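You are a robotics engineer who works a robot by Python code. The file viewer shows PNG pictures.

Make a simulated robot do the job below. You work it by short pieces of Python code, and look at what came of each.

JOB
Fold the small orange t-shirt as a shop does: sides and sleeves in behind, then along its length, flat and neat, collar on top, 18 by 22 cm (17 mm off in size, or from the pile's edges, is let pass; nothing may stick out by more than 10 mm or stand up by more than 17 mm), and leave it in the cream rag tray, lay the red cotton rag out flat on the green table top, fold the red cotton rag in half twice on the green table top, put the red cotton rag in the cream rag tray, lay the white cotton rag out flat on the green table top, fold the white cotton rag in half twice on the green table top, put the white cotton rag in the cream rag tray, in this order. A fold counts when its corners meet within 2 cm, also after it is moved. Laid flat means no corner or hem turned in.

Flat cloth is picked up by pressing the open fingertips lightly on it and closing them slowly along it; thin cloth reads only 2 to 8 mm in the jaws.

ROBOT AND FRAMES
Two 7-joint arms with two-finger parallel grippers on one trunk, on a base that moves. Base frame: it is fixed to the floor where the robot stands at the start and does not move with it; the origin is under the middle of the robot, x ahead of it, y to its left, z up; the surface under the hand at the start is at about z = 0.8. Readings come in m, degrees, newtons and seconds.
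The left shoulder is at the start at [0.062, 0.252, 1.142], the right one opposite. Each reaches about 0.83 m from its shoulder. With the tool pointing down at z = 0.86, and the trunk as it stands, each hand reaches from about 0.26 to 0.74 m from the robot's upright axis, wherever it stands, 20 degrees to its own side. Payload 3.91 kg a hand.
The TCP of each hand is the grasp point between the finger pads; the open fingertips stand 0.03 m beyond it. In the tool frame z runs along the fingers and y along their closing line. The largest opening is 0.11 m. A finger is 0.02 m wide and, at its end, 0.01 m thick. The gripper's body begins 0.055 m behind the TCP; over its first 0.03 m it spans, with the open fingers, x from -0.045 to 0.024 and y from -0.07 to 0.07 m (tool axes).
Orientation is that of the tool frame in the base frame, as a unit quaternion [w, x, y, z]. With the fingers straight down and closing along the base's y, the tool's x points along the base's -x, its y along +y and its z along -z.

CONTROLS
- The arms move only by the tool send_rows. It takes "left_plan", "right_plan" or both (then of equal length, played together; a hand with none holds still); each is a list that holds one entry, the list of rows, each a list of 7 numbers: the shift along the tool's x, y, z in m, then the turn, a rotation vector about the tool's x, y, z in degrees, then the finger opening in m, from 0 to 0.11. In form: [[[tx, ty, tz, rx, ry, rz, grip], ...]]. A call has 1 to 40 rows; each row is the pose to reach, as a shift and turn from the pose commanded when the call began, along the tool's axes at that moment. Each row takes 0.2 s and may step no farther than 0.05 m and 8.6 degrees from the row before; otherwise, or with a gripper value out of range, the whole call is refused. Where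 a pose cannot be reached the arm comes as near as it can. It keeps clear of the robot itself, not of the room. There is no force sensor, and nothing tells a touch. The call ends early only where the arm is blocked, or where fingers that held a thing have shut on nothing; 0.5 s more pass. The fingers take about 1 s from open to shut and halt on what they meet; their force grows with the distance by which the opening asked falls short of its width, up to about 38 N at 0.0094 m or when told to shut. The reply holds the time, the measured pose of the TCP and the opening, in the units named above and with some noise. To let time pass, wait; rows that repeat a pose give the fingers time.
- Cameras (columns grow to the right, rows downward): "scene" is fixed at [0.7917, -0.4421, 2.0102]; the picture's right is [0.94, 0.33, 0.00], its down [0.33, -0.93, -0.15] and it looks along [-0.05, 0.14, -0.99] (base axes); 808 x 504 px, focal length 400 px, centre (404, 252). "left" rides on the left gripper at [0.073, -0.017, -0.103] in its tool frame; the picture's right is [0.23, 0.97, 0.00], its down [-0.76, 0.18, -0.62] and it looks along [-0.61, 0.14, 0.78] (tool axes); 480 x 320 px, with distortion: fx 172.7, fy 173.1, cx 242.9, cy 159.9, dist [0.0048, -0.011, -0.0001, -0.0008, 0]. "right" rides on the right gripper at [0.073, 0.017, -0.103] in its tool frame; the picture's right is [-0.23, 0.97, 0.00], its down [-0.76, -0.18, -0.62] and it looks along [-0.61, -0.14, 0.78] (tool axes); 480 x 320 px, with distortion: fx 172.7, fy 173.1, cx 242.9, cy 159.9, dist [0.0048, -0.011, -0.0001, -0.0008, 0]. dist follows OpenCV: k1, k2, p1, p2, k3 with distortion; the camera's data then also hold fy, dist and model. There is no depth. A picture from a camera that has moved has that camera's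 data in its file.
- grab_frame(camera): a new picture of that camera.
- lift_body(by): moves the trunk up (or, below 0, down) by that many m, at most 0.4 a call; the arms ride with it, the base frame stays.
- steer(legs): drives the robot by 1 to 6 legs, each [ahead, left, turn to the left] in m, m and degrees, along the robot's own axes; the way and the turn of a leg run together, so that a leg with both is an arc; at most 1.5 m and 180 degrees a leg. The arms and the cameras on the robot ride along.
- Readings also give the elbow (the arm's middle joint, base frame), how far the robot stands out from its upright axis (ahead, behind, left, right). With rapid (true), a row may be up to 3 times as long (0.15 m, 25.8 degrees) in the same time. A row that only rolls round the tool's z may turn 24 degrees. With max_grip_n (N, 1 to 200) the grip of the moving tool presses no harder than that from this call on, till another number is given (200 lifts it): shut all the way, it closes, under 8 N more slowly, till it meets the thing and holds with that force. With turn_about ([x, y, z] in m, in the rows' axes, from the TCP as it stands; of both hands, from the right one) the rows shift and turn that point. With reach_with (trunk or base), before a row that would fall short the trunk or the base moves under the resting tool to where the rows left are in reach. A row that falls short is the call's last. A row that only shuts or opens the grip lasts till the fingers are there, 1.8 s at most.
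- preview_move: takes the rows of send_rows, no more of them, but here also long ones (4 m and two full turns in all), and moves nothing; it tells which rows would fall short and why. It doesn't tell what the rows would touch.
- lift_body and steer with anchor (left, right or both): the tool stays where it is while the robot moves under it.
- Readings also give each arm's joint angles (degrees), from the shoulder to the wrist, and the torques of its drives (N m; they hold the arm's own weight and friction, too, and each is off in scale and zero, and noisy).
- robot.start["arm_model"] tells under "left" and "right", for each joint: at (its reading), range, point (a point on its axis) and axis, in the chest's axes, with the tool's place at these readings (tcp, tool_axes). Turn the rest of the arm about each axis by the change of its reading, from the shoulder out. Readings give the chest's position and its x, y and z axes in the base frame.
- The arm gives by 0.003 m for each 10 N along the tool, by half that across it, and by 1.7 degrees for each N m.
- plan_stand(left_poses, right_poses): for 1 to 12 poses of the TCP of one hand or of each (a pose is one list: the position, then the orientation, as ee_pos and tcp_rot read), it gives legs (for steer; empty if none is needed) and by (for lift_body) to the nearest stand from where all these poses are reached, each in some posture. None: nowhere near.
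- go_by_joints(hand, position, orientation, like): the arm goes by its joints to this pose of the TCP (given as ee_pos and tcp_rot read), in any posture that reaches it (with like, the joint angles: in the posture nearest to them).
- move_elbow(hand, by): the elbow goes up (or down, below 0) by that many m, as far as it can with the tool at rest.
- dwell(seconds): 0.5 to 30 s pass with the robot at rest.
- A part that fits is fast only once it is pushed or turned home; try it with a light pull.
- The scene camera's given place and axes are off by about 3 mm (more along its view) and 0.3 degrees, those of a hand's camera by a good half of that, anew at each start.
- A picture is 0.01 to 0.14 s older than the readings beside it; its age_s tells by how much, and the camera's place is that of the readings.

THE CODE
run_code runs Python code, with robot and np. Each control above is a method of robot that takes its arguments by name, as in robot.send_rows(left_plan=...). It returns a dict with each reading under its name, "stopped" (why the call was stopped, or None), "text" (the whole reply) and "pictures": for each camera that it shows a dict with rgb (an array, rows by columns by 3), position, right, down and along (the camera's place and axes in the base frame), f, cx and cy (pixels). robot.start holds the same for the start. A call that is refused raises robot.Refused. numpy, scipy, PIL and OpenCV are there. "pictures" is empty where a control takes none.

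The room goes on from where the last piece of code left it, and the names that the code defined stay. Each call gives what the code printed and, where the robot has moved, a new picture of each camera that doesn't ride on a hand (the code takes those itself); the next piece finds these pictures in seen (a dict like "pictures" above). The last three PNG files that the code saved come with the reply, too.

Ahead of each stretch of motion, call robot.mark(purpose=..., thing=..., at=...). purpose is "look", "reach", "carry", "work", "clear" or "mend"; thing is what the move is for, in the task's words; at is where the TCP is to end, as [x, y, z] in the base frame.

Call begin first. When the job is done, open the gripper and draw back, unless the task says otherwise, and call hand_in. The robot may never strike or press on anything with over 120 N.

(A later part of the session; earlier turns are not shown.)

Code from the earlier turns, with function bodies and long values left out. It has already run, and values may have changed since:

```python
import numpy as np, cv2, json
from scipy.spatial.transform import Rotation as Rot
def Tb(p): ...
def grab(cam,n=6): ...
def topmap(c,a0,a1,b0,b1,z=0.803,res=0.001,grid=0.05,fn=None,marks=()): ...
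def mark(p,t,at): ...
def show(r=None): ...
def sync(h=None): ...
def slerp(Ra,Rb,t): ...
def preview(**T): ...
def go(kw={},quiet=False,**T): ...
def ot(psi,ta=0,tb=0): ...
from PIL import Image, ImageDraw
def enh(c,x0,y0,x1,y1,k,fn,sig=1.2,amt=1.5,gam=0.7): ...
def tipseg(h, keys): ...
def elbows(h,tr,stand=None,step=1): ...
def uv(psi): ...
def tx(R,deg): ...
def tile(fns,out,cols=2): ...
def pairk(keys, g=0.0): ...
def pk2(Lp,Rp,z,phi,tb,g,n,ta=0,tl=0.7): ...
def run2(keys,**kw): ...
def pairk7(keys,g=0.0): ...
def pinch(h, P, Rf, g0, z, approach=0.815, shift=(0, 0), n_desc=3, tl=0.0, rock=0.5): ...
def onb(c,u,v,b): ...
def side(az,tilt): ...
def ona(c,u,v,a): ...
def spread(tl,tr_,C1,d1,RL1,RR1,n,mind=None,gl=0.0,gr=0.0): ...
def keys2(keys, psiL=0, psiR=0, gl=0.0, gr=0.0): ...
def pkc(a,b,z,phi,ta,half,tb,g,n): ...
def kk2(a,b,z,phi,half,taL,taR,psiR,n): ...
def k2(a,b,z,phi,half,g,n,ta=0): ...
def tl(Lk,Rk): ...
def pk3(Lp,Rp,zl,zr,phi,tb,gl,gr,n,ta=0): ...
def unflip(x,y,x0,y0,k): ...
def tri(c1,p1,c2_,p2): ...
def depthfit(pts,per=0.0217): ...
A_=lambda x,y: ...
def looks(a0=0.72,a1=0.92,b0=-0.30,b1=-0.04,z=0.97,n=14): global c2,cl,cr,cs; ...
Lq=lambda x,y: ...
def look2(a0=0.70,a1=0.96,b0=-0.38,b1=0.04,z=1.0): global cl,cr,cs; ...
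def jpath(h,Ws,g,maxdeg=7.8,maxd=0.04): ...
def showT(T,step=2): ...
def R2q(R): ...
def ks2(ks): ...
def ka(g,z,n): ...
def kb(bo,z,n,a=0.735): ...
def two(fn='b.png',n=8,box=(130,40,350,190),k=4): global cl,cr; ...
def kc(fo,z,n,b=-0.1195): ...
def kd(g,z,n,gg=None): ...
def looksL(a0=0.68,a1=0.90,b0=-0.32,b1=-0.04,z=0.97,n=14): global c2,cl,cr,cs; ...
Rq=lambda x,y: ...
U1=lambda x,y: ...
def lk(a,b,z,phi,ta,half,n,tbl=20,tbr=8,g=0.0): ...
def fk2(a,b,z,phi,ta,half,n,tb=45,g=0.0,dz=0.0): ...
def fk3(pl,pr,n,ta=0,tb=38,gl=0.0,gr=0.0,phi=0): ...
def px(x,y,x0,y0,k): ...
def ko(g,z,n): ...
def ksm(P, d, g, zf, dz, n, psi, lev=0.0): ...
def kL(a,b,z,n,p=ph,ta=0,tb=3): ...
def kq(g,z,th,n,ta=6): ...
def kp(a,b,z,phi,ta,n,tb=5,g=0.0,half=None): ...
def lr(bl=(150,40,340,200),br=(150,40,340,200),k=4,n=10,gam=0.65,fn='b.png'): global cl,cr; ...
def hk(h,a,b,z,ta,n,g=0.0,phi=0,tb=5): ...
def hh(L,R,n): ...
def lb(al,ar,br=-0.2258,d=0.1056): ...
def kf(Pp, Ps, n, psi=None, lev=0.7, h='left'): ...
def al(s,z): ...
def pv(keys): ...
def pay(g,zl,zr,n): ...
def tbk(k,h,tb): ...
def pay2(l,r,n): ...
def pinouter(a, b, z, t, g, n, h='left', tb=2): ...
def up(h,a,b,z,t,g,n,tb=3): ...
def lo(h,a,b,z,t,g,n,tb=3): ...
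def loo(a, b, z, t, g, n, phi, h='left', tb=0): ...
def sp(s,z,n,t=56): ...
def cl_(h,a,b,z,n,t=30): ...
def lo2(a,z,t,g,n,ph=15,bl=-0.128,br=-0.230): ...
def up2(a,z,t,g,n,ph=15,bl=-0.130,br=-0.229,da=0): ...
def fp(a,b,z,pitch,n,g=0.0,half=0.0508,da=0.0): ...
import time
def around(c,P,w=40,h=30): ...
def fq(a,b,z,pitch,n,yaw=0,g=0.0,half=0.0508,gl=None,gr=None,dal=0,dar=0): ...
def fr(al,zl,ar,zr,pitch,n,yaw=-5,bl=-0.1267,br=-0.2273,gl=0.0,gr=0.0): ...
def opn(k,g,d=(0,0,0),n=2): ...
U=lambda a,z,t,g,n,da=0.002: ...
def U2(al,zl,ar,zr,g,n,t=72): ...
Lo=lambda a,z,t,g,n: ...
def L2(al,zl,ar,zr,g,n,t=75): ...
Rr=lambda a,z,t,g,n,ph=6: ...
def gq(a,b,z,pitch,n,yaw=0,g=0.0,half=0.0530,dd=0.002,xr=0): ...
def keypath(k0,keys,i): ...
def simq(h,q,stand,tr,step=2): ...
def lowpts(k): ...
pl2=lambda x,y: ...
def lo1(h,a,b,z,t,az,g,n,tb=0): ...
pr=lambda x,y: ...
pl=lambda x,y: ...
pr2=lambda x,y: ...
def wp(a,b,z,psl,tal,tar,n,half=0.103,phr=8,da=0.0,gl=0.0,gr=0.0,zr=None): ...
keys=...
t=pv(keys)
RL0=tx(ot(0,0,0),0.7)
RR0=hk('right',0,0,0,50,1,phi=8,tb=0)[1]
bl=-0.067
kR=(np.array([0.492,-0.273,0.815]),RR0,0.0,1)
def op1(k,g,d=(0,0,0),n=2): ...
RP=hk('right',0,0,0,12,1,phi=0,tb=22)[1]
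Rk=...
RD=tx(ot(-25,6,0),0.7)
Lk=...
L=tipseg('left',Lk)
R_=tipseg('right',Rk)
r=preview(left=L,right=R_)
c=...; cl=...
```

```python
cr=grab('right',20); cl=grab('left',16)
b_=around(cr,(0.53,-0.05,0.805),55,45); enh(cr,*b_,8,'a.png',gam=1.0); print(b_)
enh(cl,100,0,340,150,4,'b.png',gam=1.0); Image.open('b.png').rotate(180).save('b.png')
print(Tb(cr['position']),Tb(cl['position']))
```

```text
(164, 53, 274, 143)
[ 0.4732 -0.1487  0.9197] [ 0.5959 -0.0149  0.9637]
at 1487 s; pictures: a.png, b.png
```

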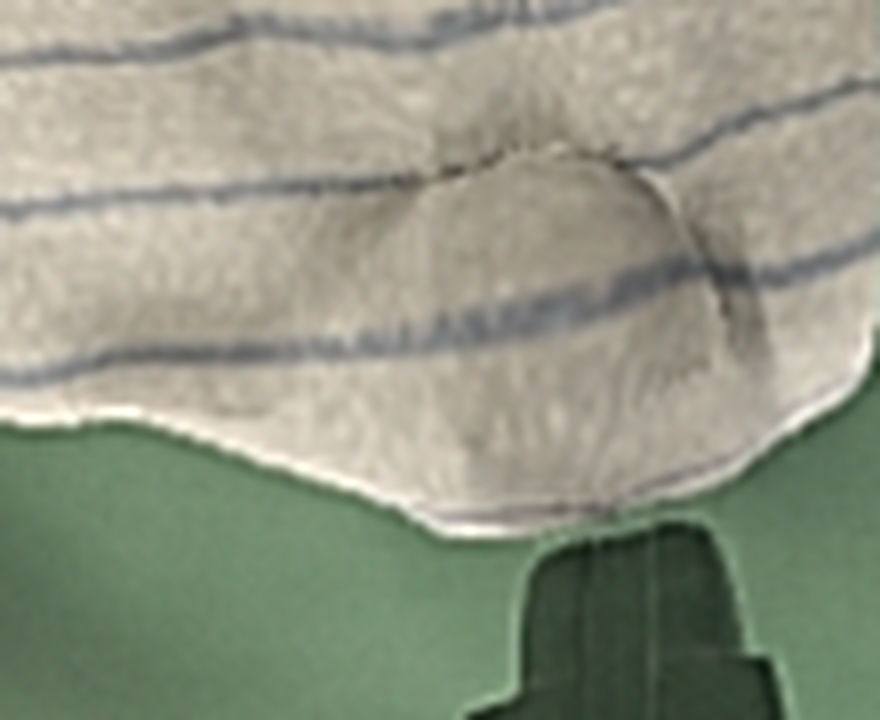

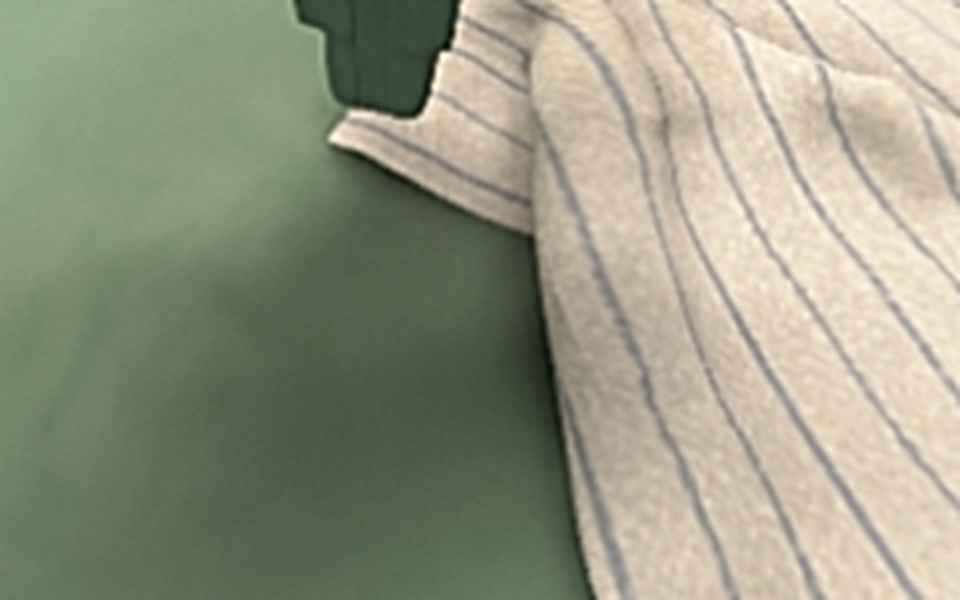

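```python
Rk=[((0.497,-0.09,0.825),RP,0.0,2),((0.494,-0.095,0.8065),RP,0.0,3)]
RD2=tx(ot(-68,7,0),0.7)
Lk=[((0.681,-0.036,0.822),RD,0.0,2),((0.682,-0.037,0.8035),RD,0.0,3),((0.683,-0.0365,0.8035),RD,0.0,1),
    ((0.708,-0.022,0.8035),slerp(RD,RD2,0.5),0.0,4),((0.733,-0.014,0.8035),RD2,0.0,4)]
L=tipseg('left',Lk); R_=tipseg('right',Rk)
r=preview(left=L,right=R_)
if 'every row' in r['text']:
    mark('work','white cotton rag',(0.73,-0.014,0.833))
    go(left=L,right=R_); show()
    cl=grab('left',8); cr=grab('right',8); c=grab('scene',8)
    topmap(cl,0.60,0.78,-0.13,0.05,0.804,0.0003,0.01,'l.png'); topmap(cr,0.45,0.63,-0.13,0.05,0.804,0.0003,0.01,'r.png'); tile(['l.png','r.png'],'b.png')
    topmap(c,0.44,0.82,-0.34,0.08,z=0.805,res=0.0005,fn='p.png')
```

```text
every row is in reach
left t 1489.9 tip [ 0.7342 -0.0142  0.8048] err mm [ 1.5 -0.2  1.3] deg [0.1 0.5 0.2] open 0.0 q [102   8 -86  46  75 -78 -30] tq [19.39, 1.23, 3.5, 0.71]
right t 1489.9 tip [ 0.4963 -0.0936  0.8078] err mm [2.1 1.4 1.3] deg [ 0.  -0.2 -0.3] open 0.0 q [ 64  16 -59 113  41 -90 -21] tq [9.05, -1.31, 3.93, 2.53]
t 1489.9 stopped None base [ 0.067 -0.119  0.3  ] chest [ 0.11  -0.122  1.155]
  left [ 0.7311 -0.0141  0.8346] z [ 0.1  -0.   -0.99] x [-0.38  0.93 -0.04] open 0.0 q [102.2, 8.4, -85.5, 45.9, 75.1, -77.6, -29.5] elb [0.45 0.15 1.07]
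  right [ 0.4903 -0.1048  0.835 ] z [ 0.2   0.37 -0.91] x [ 0.07 -0.93 -0.37] open 0.0 q [64.1, 16.4, -58.8, 112.7, 41.0, -89.6, -21.1] elb [ 0.34 -0.44  0.9 ]
at 1490 s; pictures: scene, b.png, p.png
```

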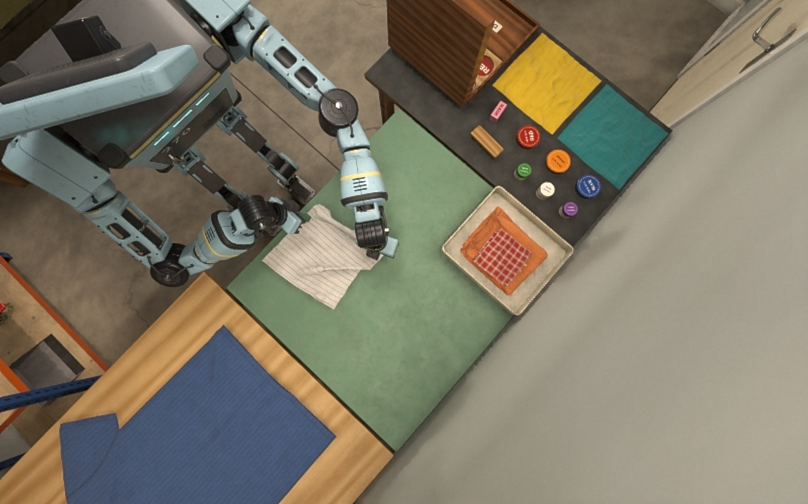

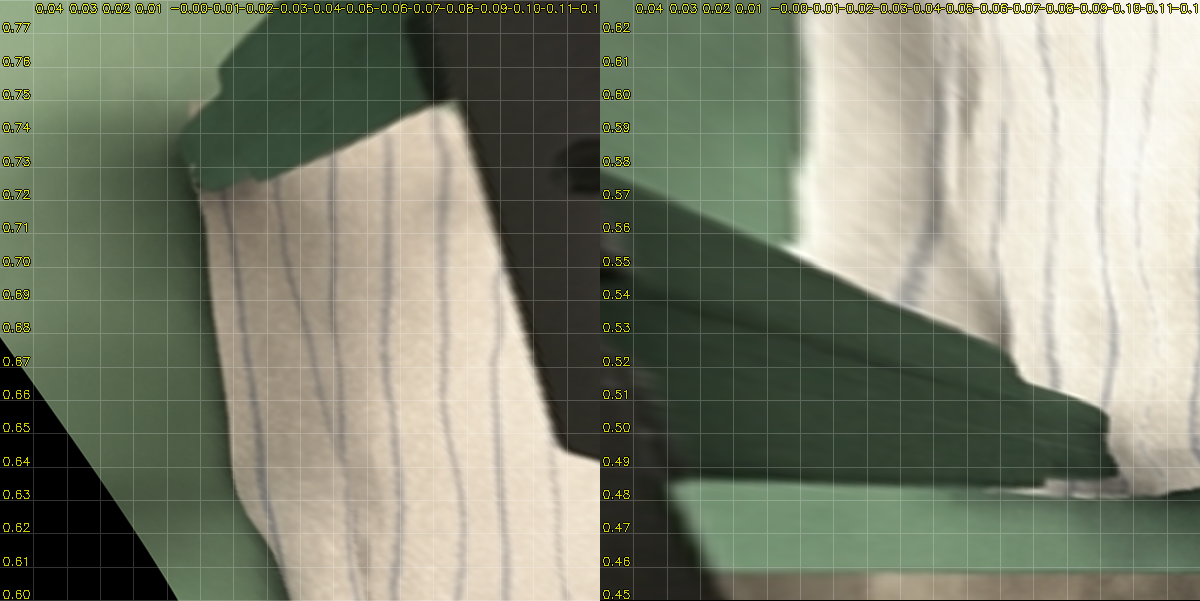

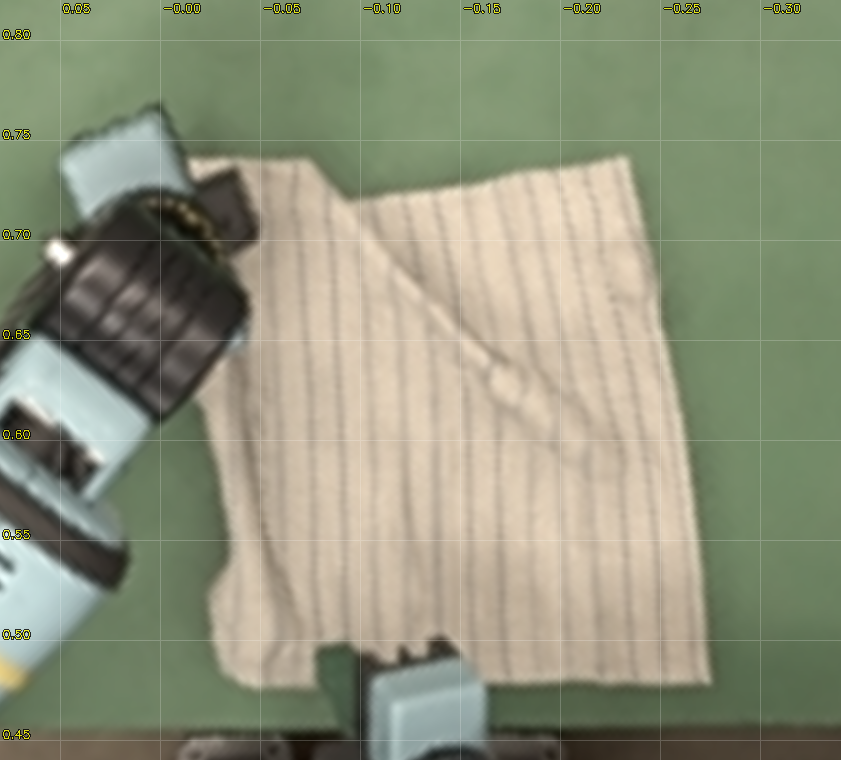

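```python
Rk=[((0.494,-0.135,0.8065),RP,0.0,6)]
go(right=tipseg('right',Rk)); show()
cl=grab('left',8); cr=grab('right',8); c=grab('scene',8)
topmap(cr,0.45,0.63,-0.17,0.01,0.804,0.0003,0.01,'r.png'); topmap(c,0.45,0.63,-0.17,0.01,0.804,0.0003,0.01,'l.png'); tile(['l.png','r.png'],'b.png')
topmap(c,0.44,0.82,-0.34,0.08,z=0.805,res=0.0005,fn='p.png')
```

```text
right t 1491.5 tip [ 0.4961 -0.1324  0.8081] err mm [2.  2.5 1.6] deg [ 0.1 -0.3 -0.2] open 0.0 q [ 63  23 -56 117  44 -89 -23] tq [9.09, 1.8, 4.04, 1.64]
t 1491.5 stopped None base [ 0.067 -0.119  0.3  ] chest [ 0.11  -0.122  1.155]
  left [ 0.7311 -0.014   0.8346] z [ 0.1  -0.   -0.99] x [-0.38  0.93 -0.04] open 0.0 q [102.2, 8.5, -85.5, 45.9, 75.0, -77.6, -29.4] elb [0.45 0.15 1.07]
  right [ 0.4902 -0.1437  0.8353] z [ 0.2   0.38 -0.91] x [ 0.08 -0.93 -0.37] open 0.0 q [62.6, 22.6, -56.3, 116.8, 43.7, -88.7, -23.2] elb [ 0.33 -0.48  0.9 ]
at 1492 s; pictures: scene, b.png, p.png
```

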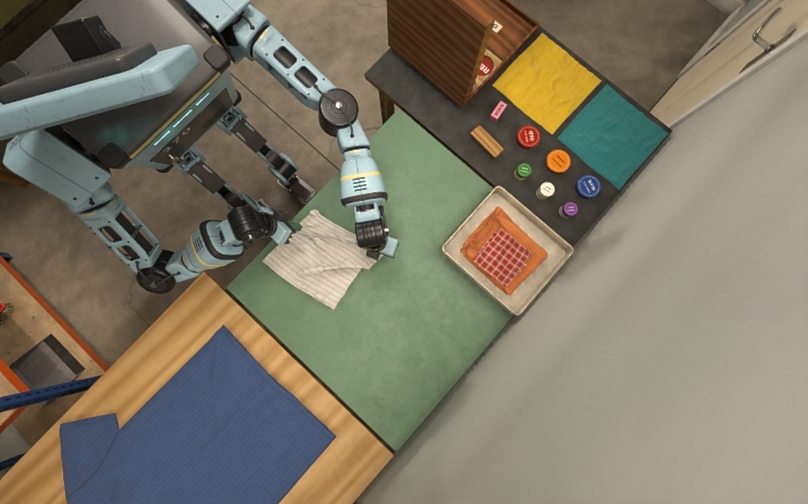

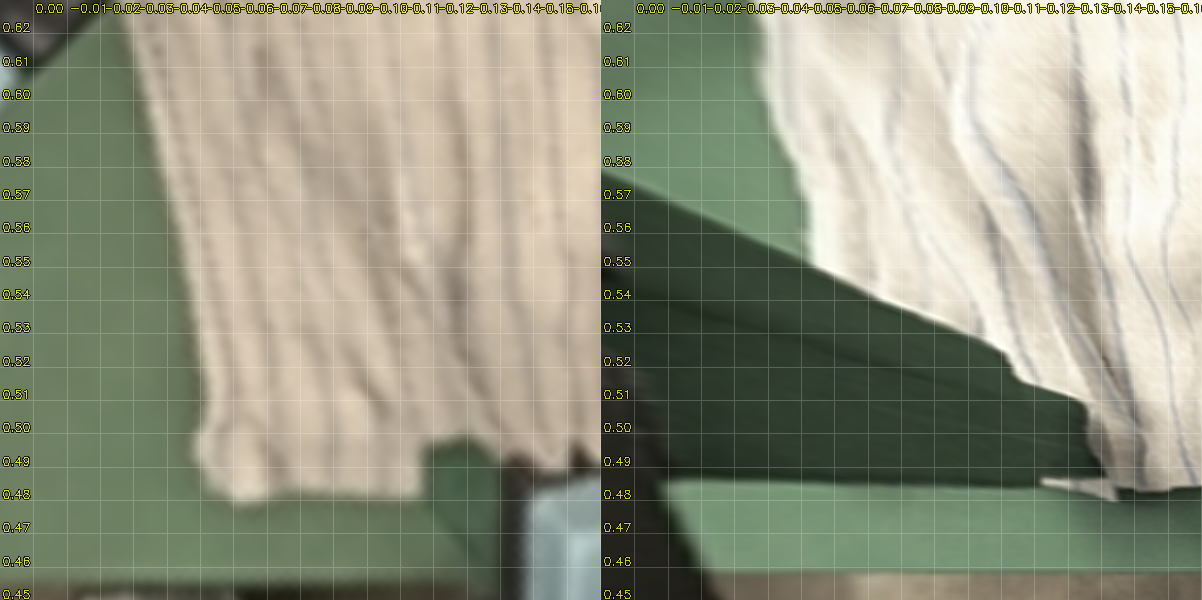

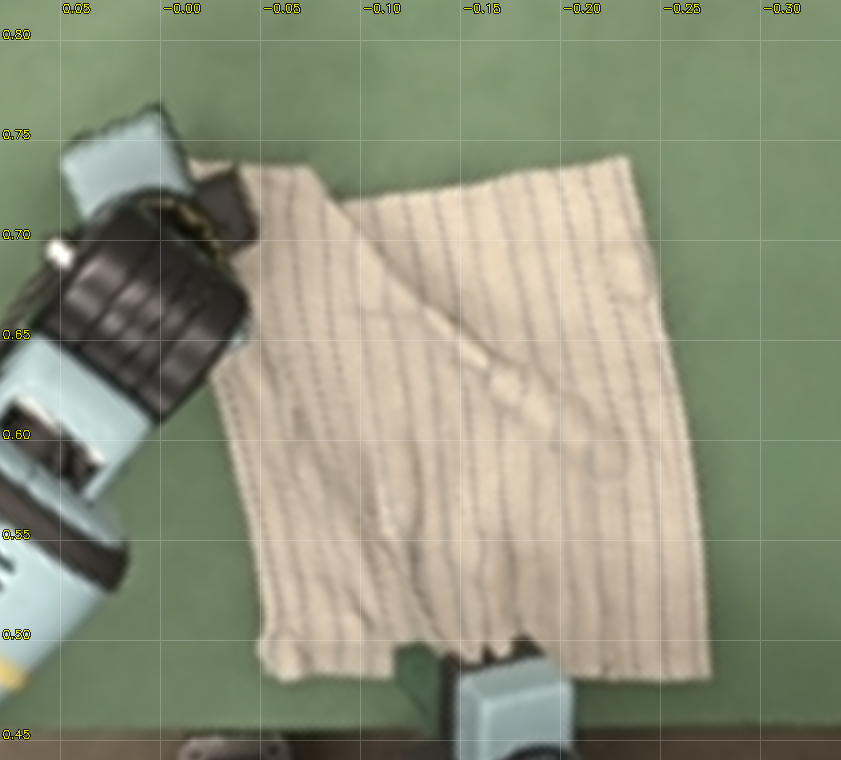

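```python
RQ=hk('right',0,0,0,10,1,phi=0,tb=6)[1]
Rk=[((0.497,-0.138,0.835),RP,0.0,2),((0.62,-0.20,0.86),slerp(RP,RQ,0.6),0.0,4),((0.725,-0.227,0.835),RQ,0.0,4),((0.727,-0.228,0.8055),RQ,0.0,3),((0.727,-0.230,0.8055),RQ,0.0,1),((0.732,-0.254,0.8055),RQ,0.0,4),((0.732,-0.270,0.8055),RQ,0.0,3)]
Lk=[((0.733,-0.014,0.8035),RD2,0.0,18),((0.733,-0.030,0.8035),RD2,0.0,3)]
L=tipseg('left',Lk); R_=tipseg('right',Rk)
r=preview(left=L,right=R_)
if 'every row' in r['text']:
    mark('work','white cotton rag',(0.727,-0.273,0.835))
    go(left=L,right=R_); show()
    c=grab('scene',8)
    topmap(c,0.44,0.82,-0.34,0.08,z=0.805,res=0.0005,fn='p.png')
```

```text
every row is in reach
left t 1496.2 tip [ 0.7346 -0.0276  0.8049] err mm [1.7 2.2 1.4] deg [0.3 0.1 0.3] open 0.0 q [102   6 -85  44  74 -78 -29] tq [19.84, -0.58, 4.01, 1.38]
right t 1496.2 tip [ 0.7343 -0.2674  0.8065] err mm [2.3 2.5 1. ] deg [ 0.1  0.1 -0. ] open 0.0 q [ 87  15 -53  59  51 -85 -58] tq [14.93, 0.55, 3.99, 2.14]
t 1496.2 stopped None base [ 0.067 -0.119  0.3  ] chest [ 0.11  -0.122  1.155]
  left [ 0.7314 -0.0277  0.8347] z [ 0.11  0.   -0.99] x [-0.38  0.93 -0.04] open 0.0 q [102.2, 6.1, -85.4, 43.8, 74.5, -77.6, -29.1] elb [0.45 0.14 1.07]
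  right [ 0.7291 -0.2706  0.8359] z [ 0.17  0.11 -0.98] x [ 0.02 -0.99 -0.1 ] open 0.0 q [86.9, 14.7, -53.3, 58.7, 51.4, -85.2, -58.2] elb [ 0.42 -0.44  1.  ]
at 1496 s; pictures: scene, p.png
```

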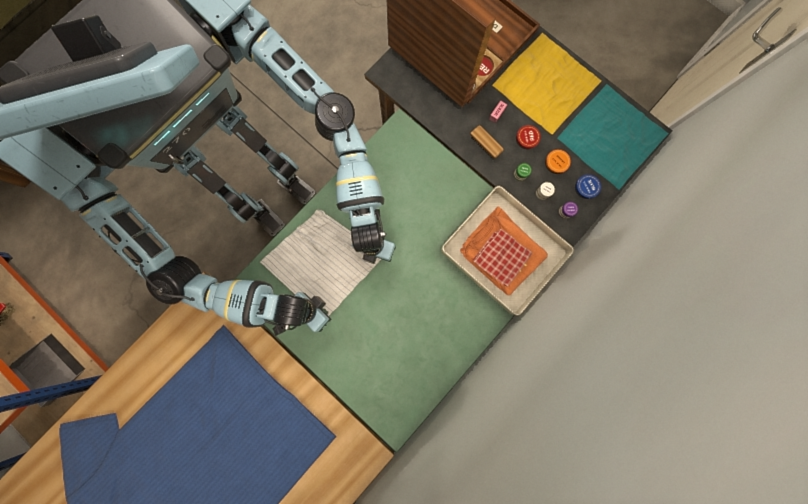

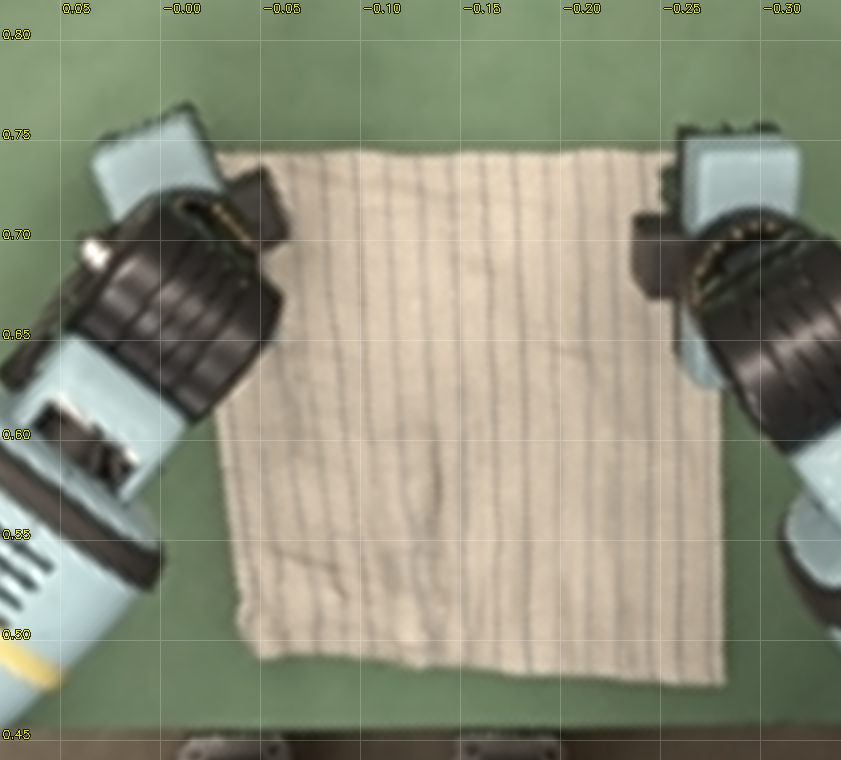

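```python
RA=hk('left',0,0,0,14,1,phi=0,tb=4)[1]; RB=hk('right',0,0,0,14,1,phi=0,tb=4)[1]
Lk=[((0.731,-0.030,0.835),RD2,0.0,2),((0.62,-0.035,0.865),slerp(RD2,RA,0.55),0.0,4),((0.515,-0.05,0.85),RA,0.0,4)]
Rk=[((0.730,-0.270,0.835),RQ,0.0,2),((0.62,-0.27,0.865),slerp(RQ,RB,0.55),0.0,4),((0.50,-0.27,0.85),RB,0.0,4)]
L=tipseg('left',Lk); R_=tipseg('right',Rk)
r=preview(left=L,right=R_)
if 'every row' in r['text']:
    mark('reach','white cotton rag',(0.505,-0.05,0.835))
    go(left=L,right=R_); show()
    cl=grab('left',12); c=grab('scene',8)
    topmap(cl,0.46,0.62,-0.16,0.0,0.804,0.00025,0.01,'l.png'); enh(cl,*around(cl,(0.51,-0.06,0.805),45,40),8,'r.png',gam=1.2); tile(['l.png','r.png'],'b.png')
    topmap(c,0.44,0.82,-0.34,0.08,z=0.805,res=0.0005,fn='p.png')
```

```text
every row is in reach
left t 1498.7 tip [ 0.517  -0.0486  0.8485] err mm [ 2.   1.3 -1.5] deg [ 0.2 -0.  -0.2] open 0.0 q [103  30 -91 118  63 -84  -2] tq [17.15, 0.6, 7.97, 2.33]
right t 1498.7 tip [ 0.5025 -0.2684  0.8487] err mm [ 2.6  1.6 -1.2] deg [-0.1  0.1 -0.1] open 0.0 q [  72   38  -57  126   51 -103  -20] tq [10.95, 2.35, 6.01, 2.07]
t 1498.7 stopped None base [ 0.067 -0.119  0.3  ] chest [ 0.112 -0.122  1.155]
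  left [ 0.5101 -0.0466  0.8776] z [ 0.23 -0.07 -0.97] x [ 0.02  1.   -0.06] open 0.0 q [102.7, 30.3, -90.9, 117.5, 63.3, -84.2, -2.3] elb [0.42 0.27 1.08]
  right [ 0.4953 -0.2705  0.8778] z [ 0.24  0.07 -0.97] x [ 0.02 -1.   -0.07] open 0.0 q [72.2, 37.5, -57.1, 126.3, 50.9, -102.7, -20.2] elb [ 0.34 -0.56  0.96]
at 1499 s; pictures: scene, b.png, p.png
```

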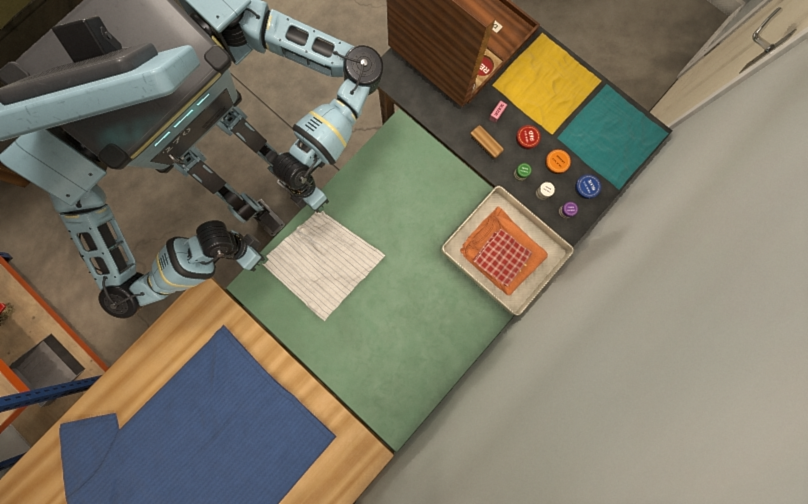

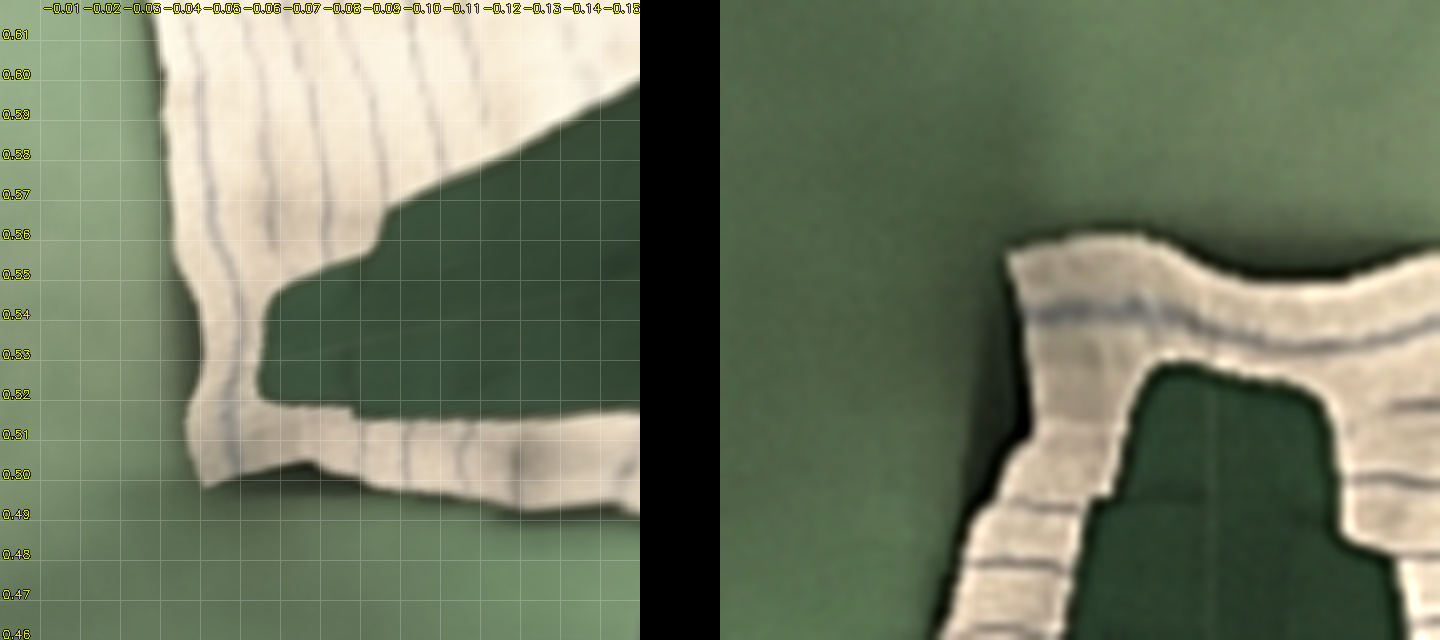

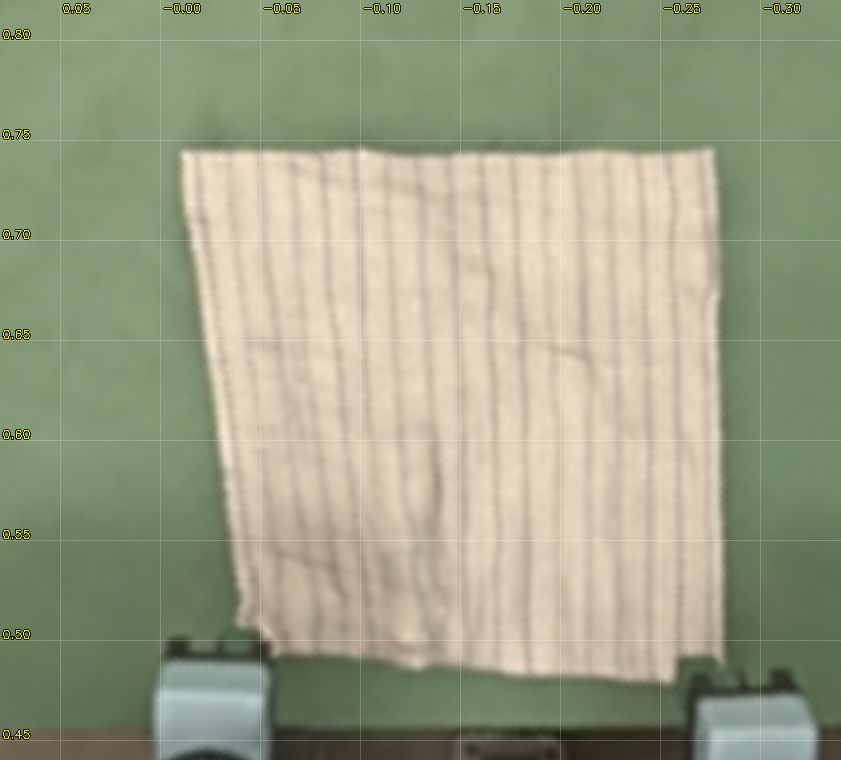

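```python
RA=hk('left',0,0,0,6,1,phi=0,tb=3)[1]; RB=hk('right',0,0,0,8,1,phi=0,tb=3)[1]
Lk=[((0.508,-0.060,0.822),RA,0.0,2),((0.507,-0.0605,0.8035),RA,0.0,3),((0.506,-0.059,0.8035),RA,0.0,1),((0.492,-0.032,0.8035),RA,0.0,5),((0.491,-0.029,0.8035),RA,0.0,2),((0.491,-0.029,0.83),RA,0.0,2),((0.485,-0.028,0.855),hk('left',0,0,0,18,1,phi=0,tb=3)[1],0.01,2)]
Rk=[((0.496,-0.274,0.822),RB,0.0,2),((0.495,-0.275,0.8045),RB,0.0,3),((0.495,-0.275,0.8045),RB,0.0,9),((0.495,-0.275,0.83),RB,0.0,1),((0.487,-0.275,0.855),hk('right',0,0,0,18,1,phi=0,tb=3)[1],0.01,2)]
L=tipseg('left',Lk); R_=tipseg('right',Rk)
r=preview(left=L,right=R_)
if 'every row' in r['text']:
    mark('work','white cotton rag',(0.488,-0.028,0.835))
    go(left=L,right=R_); show(); time.sleep(1.5)
    cl=grab('left',12); cr=grab('right',12); c=grab('scene',10)
    topmap(cl,0.45,0.61,-0.15,0.01,0.804,0.00025,0.01,'l.png'); topmap(cr,0.45,0.61,-0.31,-0.15,0.804,0.00025,0.01,'r.png'); tile(['l.png','r.png'],'b.png')
    topmap(c,0.44,0.82,-0.34,0.08,z=0.805,res=0.0005,fn='p.png')
    enh(cl,170,20,440,200,3,'l.png',gam=1.6); enh(cr,40,20,310,200,3,'r.png',gam=1.6); tile(['l.png','r.png'],'a.png')
```

```text
every row is in reach
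left t 1502.5 tip [ 0.4871 -0.0265  0.8543] err mm [ 2.3  1.6 -0.6] deg [-0.2  0.4  0.2] open 0.0101 q [103  34 -92 128  58 -87   4] tq [16.07, 0.73, 7.35, 2.3]
right t 1502.5 tip [ 0.4893 -0.2733  0.8543] err mm [ 2.6  1.6 -0.6] deg [0.2 0.5 0.1] open 0.0091 q [  71   39  -58  132   47 -104  -18] tq [9.76, 2.68, 5.77, 2.23]
t 1502.5 stopped None base [ 0.067 -0.119  0.3  ] chest [ 0.112 -0.122  1.155]
  left [ 0.4784 -0.0248  0.883 ] z [ 0.29 -0.06 -0.96] x [ 0.01  1.   -0.05] open 0.0101 q [102.6, 34.5, -92.3, 127.6, 58.1, -86.9, 3.9] elb [0.41 0.29 1.08]
  right [ 0.4803 -0.275   0.8829] z [ 0.3   0.06 -0.95] x [ 0.02 -1.   -0.05] open 0.0091 q [71.2, 39.2, -58.0, 131.7, 47.1, -103.6, -17.8] elb [ 0.34 -0.56  0.96]
at 1502 s; pictures: scene, b.png, p.png, a.png
```

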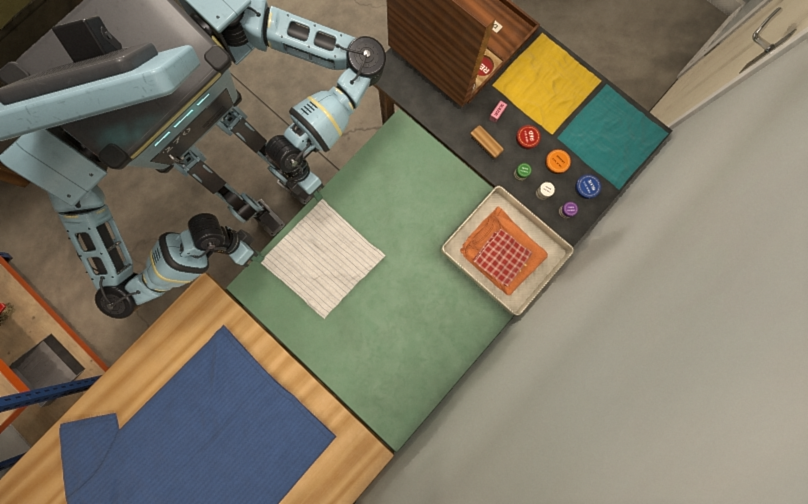

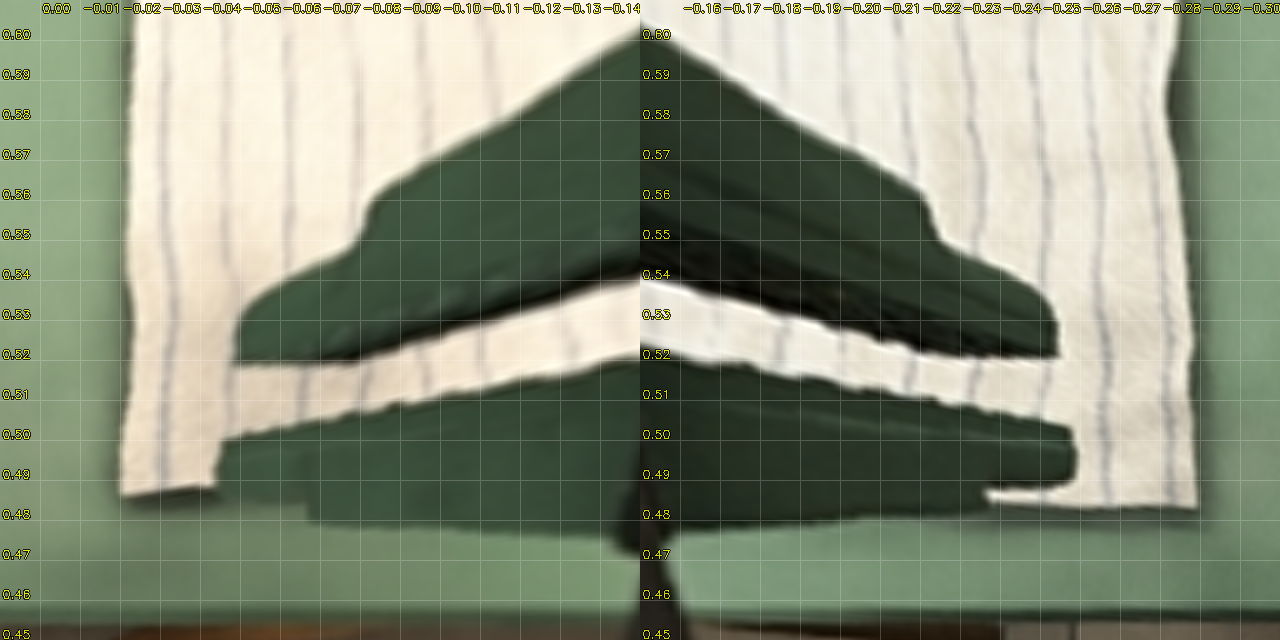

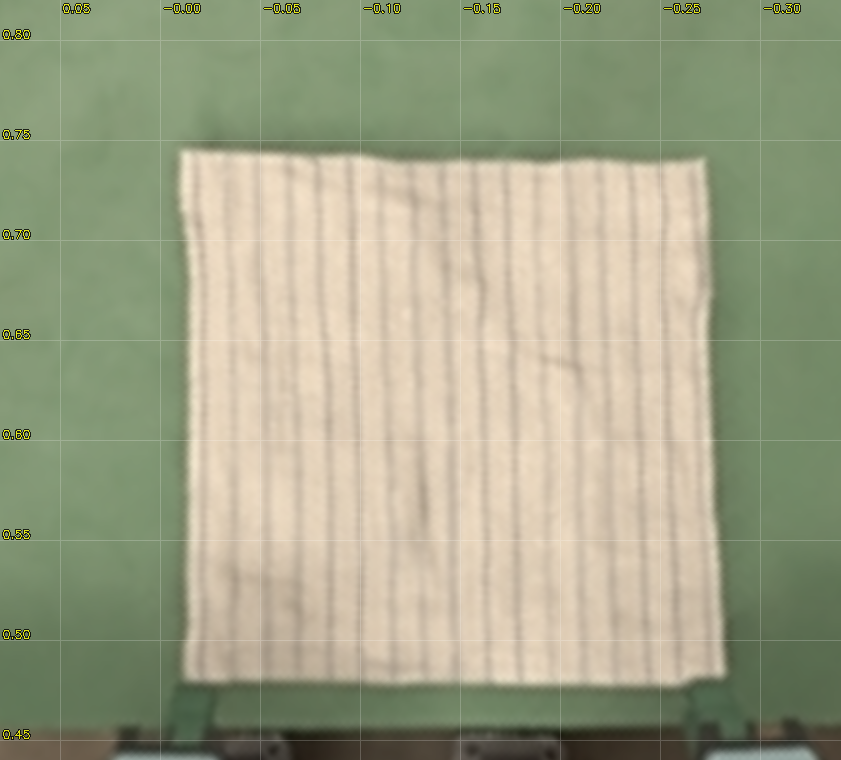

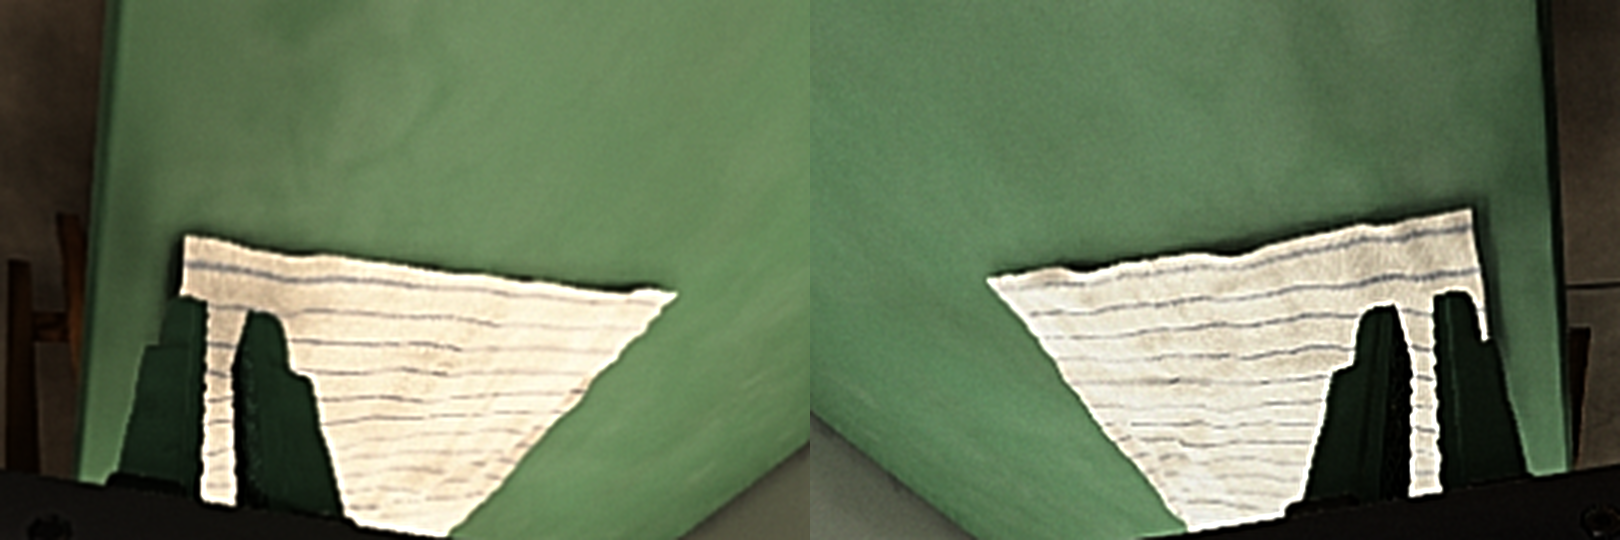

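```python
sync()
BL,BR=-0.032,-0.277
def U3(al,zl,ar,zr,g,n,t=72,ph=8):
    return (up2(al,zl,t,g,n,ph=ph,bl=BL,br=BR)[0],up2(ar,zr,t,g,n,ph=ph,bl=BL,br=BR)[1])
keys=[U3(0.468,0.85,0.468,0.85,0.035,4,45),U3(0.458,0.836,0.458,0.836,0.060,3,63),U3(0.464,0.822,0.464,0.822,0.064,2),U3(0.496,0.817,0.494,0.817,0.062,3),
      U3(0.496,0.802,0.494,0.801,0.062,3),U3(0.494,0.802,0.492,0.801,0.062,1),U3(0.464,0.802,0.464,0.801,0.062,4),
      U3(0.465,0.813,0.465,0.813,0.062,1),U3(0.481,0.813,0.480,0.813,0.062,2),U3(0.481,0.802,0.480,0.801,0.062,2),U3(0.480,0.802,0.479,0.801,0.062,1),U3(0.464,0.802,0.464,0.801,0.062,3)]
t=pv(keys); print(t[:300])
L,R=ks2(keys); print(elbows('right',R,step=8)); print(elbows('left',L,step=8))
if 'every row' in t:
    mark('reach','white cotton rag',(0.43,-0.15,0.785))
    run2(keys); show()
    c=grab('scene',8); topmap(c,0.40,0.76,-0.34,0.06,z=0.805,res=0.0005,fn='a.png')
    lr((200,90,330,200),(150,90,280,200),6,14,gam=0.7)
```

```text
right hand would fall short: row 3, 4, 5, 6, 7 (row 3: joint 4 at its end (1 is at the shoulder); short by 0.003 m and 1.0 degrees; another posture of the arm reaches the last pose; with reach_with the robot looks for a place from which the rows are in reach)
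[([0.32, -0.58, 0.96], 0, [69, 42, -60, 138, 39, -101, -17]), ([0.23, -0.61, 0.93], 0, [50, 51, -91, 133, -50, -78, 4]), ([0.23, -0.6, 0.92], 0, [51, 49, -91, 127, -49, -75, 7]), ([0.23, -0.6, 0.92], 0, [51, 49, -91, 128, -50, -76, 7]), ([0.22, -0.6, 0.92], 0, [49, 50, -92, 129, -52, -77, 7])]
[([0.41, 0.29, 1.07], 0, [102, 34, -95, 132, 49, -89, 8]), ([0.4, 0.24, 0.98], 0, [88, 23, -132, 128, -28, -108, 26]), ([0.4, 0.24, 0.98], 0, [89, 23, -131, 123, -27, -103, 29]), ([0.4, 0.24, 0.98], 0, [88, 23, -131, 124, -28, -104, 28]), ([0.39, 0.24, 0.97], 0, [87, 22, -132, 125, -29, -107, 28])]
at 1502 s; pictures: scene
```

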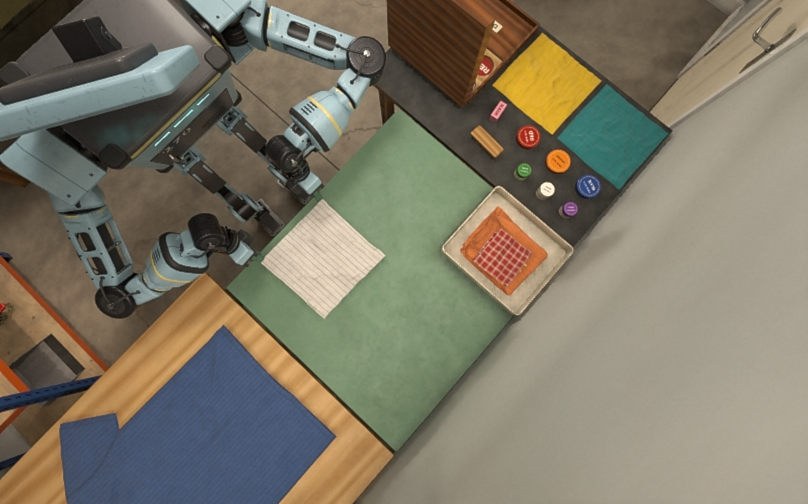

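```python
tail=keys[2:]
for head in ([U3(0.505,0.85,0.505,0.85,0.02,4,45),U3(0.492,0.846,0.492,0.846,0.03,3,66),U3(0.466,0.838,0.466,0.838,0.036,2,74)],
             [U3(0.515,0.84,0.515,0.84,0.012,4,45),U3(0.50,0.835,0.50,0.835,0.015,3,68),U3(0.466,0.832,0.466,0.832,0.025,2,76),U3(0.458,0.824,0.458,0.824,0.055,2,74)]):
    keys=head+tail
    t=pv(keys); print(t[:300])
    L,R=ks2(keys); print([e[2][3] for e in elbows('right',R,step=1)][:16])
```

```text
every row is in reach
[136, 139, 141, 142, 142, 142, 140, 138, 136, 135, 133, 132, 131, 129, 129, 128]
every row is in reach
[135, 137, 139, 139, 140, 139, 137, 136, 135, 134, 133, 133, 133, 132, 131, 129]
at 1502 s; pictures: scene
```

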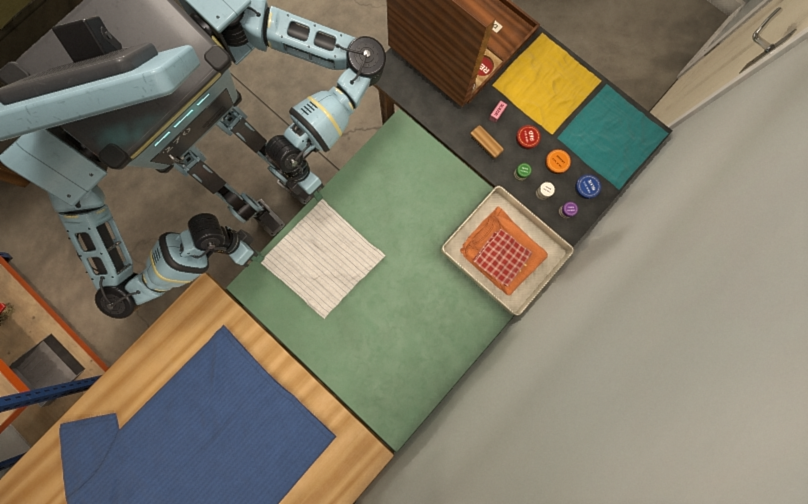

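```python
head=[U3(0.515,0.842,0.515,0.842,0.012,4,45),U3(0.50,0.837,0.50,0.837,0.015,3,68),U3(0.456,0.835,0.456,0.835,0.02,2,76),U3(0.454,0.824,0.454,0.824,0.058,2,74)]
keys=head+tail
t=pv(keys); print(t[:300])
if 'every row' in t:
    mark('reach','white cotton rag',(0.43,-0.15,0.785))
    run2(keys); show()
    c=grab('scene',8); topmap(c,0.40,0.76,-0.34,0.06,z=0.805,res=0.0005,fn='a.png')
    lr((200,90,330,200),(150,90,280,200),6,14,gam=0.7)
```

```text
every row is in reach
left t 1509.4 tip [ 0.4565 -0.0308  0.7744] err mm [ 1.8 -0.2  1.5] deg [ 0.1 -0.9 -0. ] open 0.0622 q [  69   33 -114  124  -42  -95   13] tq [6.72, 1.91, 1.06, 5.04]
right t 1509.4 tip [ 0.456  -0.2784  0.7729] err mm [1.3 0.1 1.1] deg [-0.2 -0.6 -0.3] open 0.0614 q [ 41  48 -83 128 -54 -72   3] tq [2.41, 5.8, 2.01, 3.82]
t 1509.4 stopped None base [ 0.067 -0.119  0.3  ] chest [ 0.111 -0.122  1.155]
  left [ 0.4282 -0.0269  0.7836] z [ 0.94 -0.13 -0.31] x [0.14 0.99 0.  ] open 0.0622 q [69.4, 32.6, -114.2, 124.2, -42.2, -95.4, 12.8] elb [0.32 0.29 0.92]
  right [ 0.4276 -0.2822  0.7819] z [ 0.95  0.13 -0.3 ] x [ 0.13 -0.99  0.01] open 0.0614 q [40.6, 48.1, -82.8, 127.6, -54.0, -72.5, 3.2] elb [ 0.2  -0.6   0.91]
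cams [0.335  0.059  0.7992] [ 0.3355 -0.3679  0.7966]
at 1509 s; pictures: scene, a.png, b.png
```

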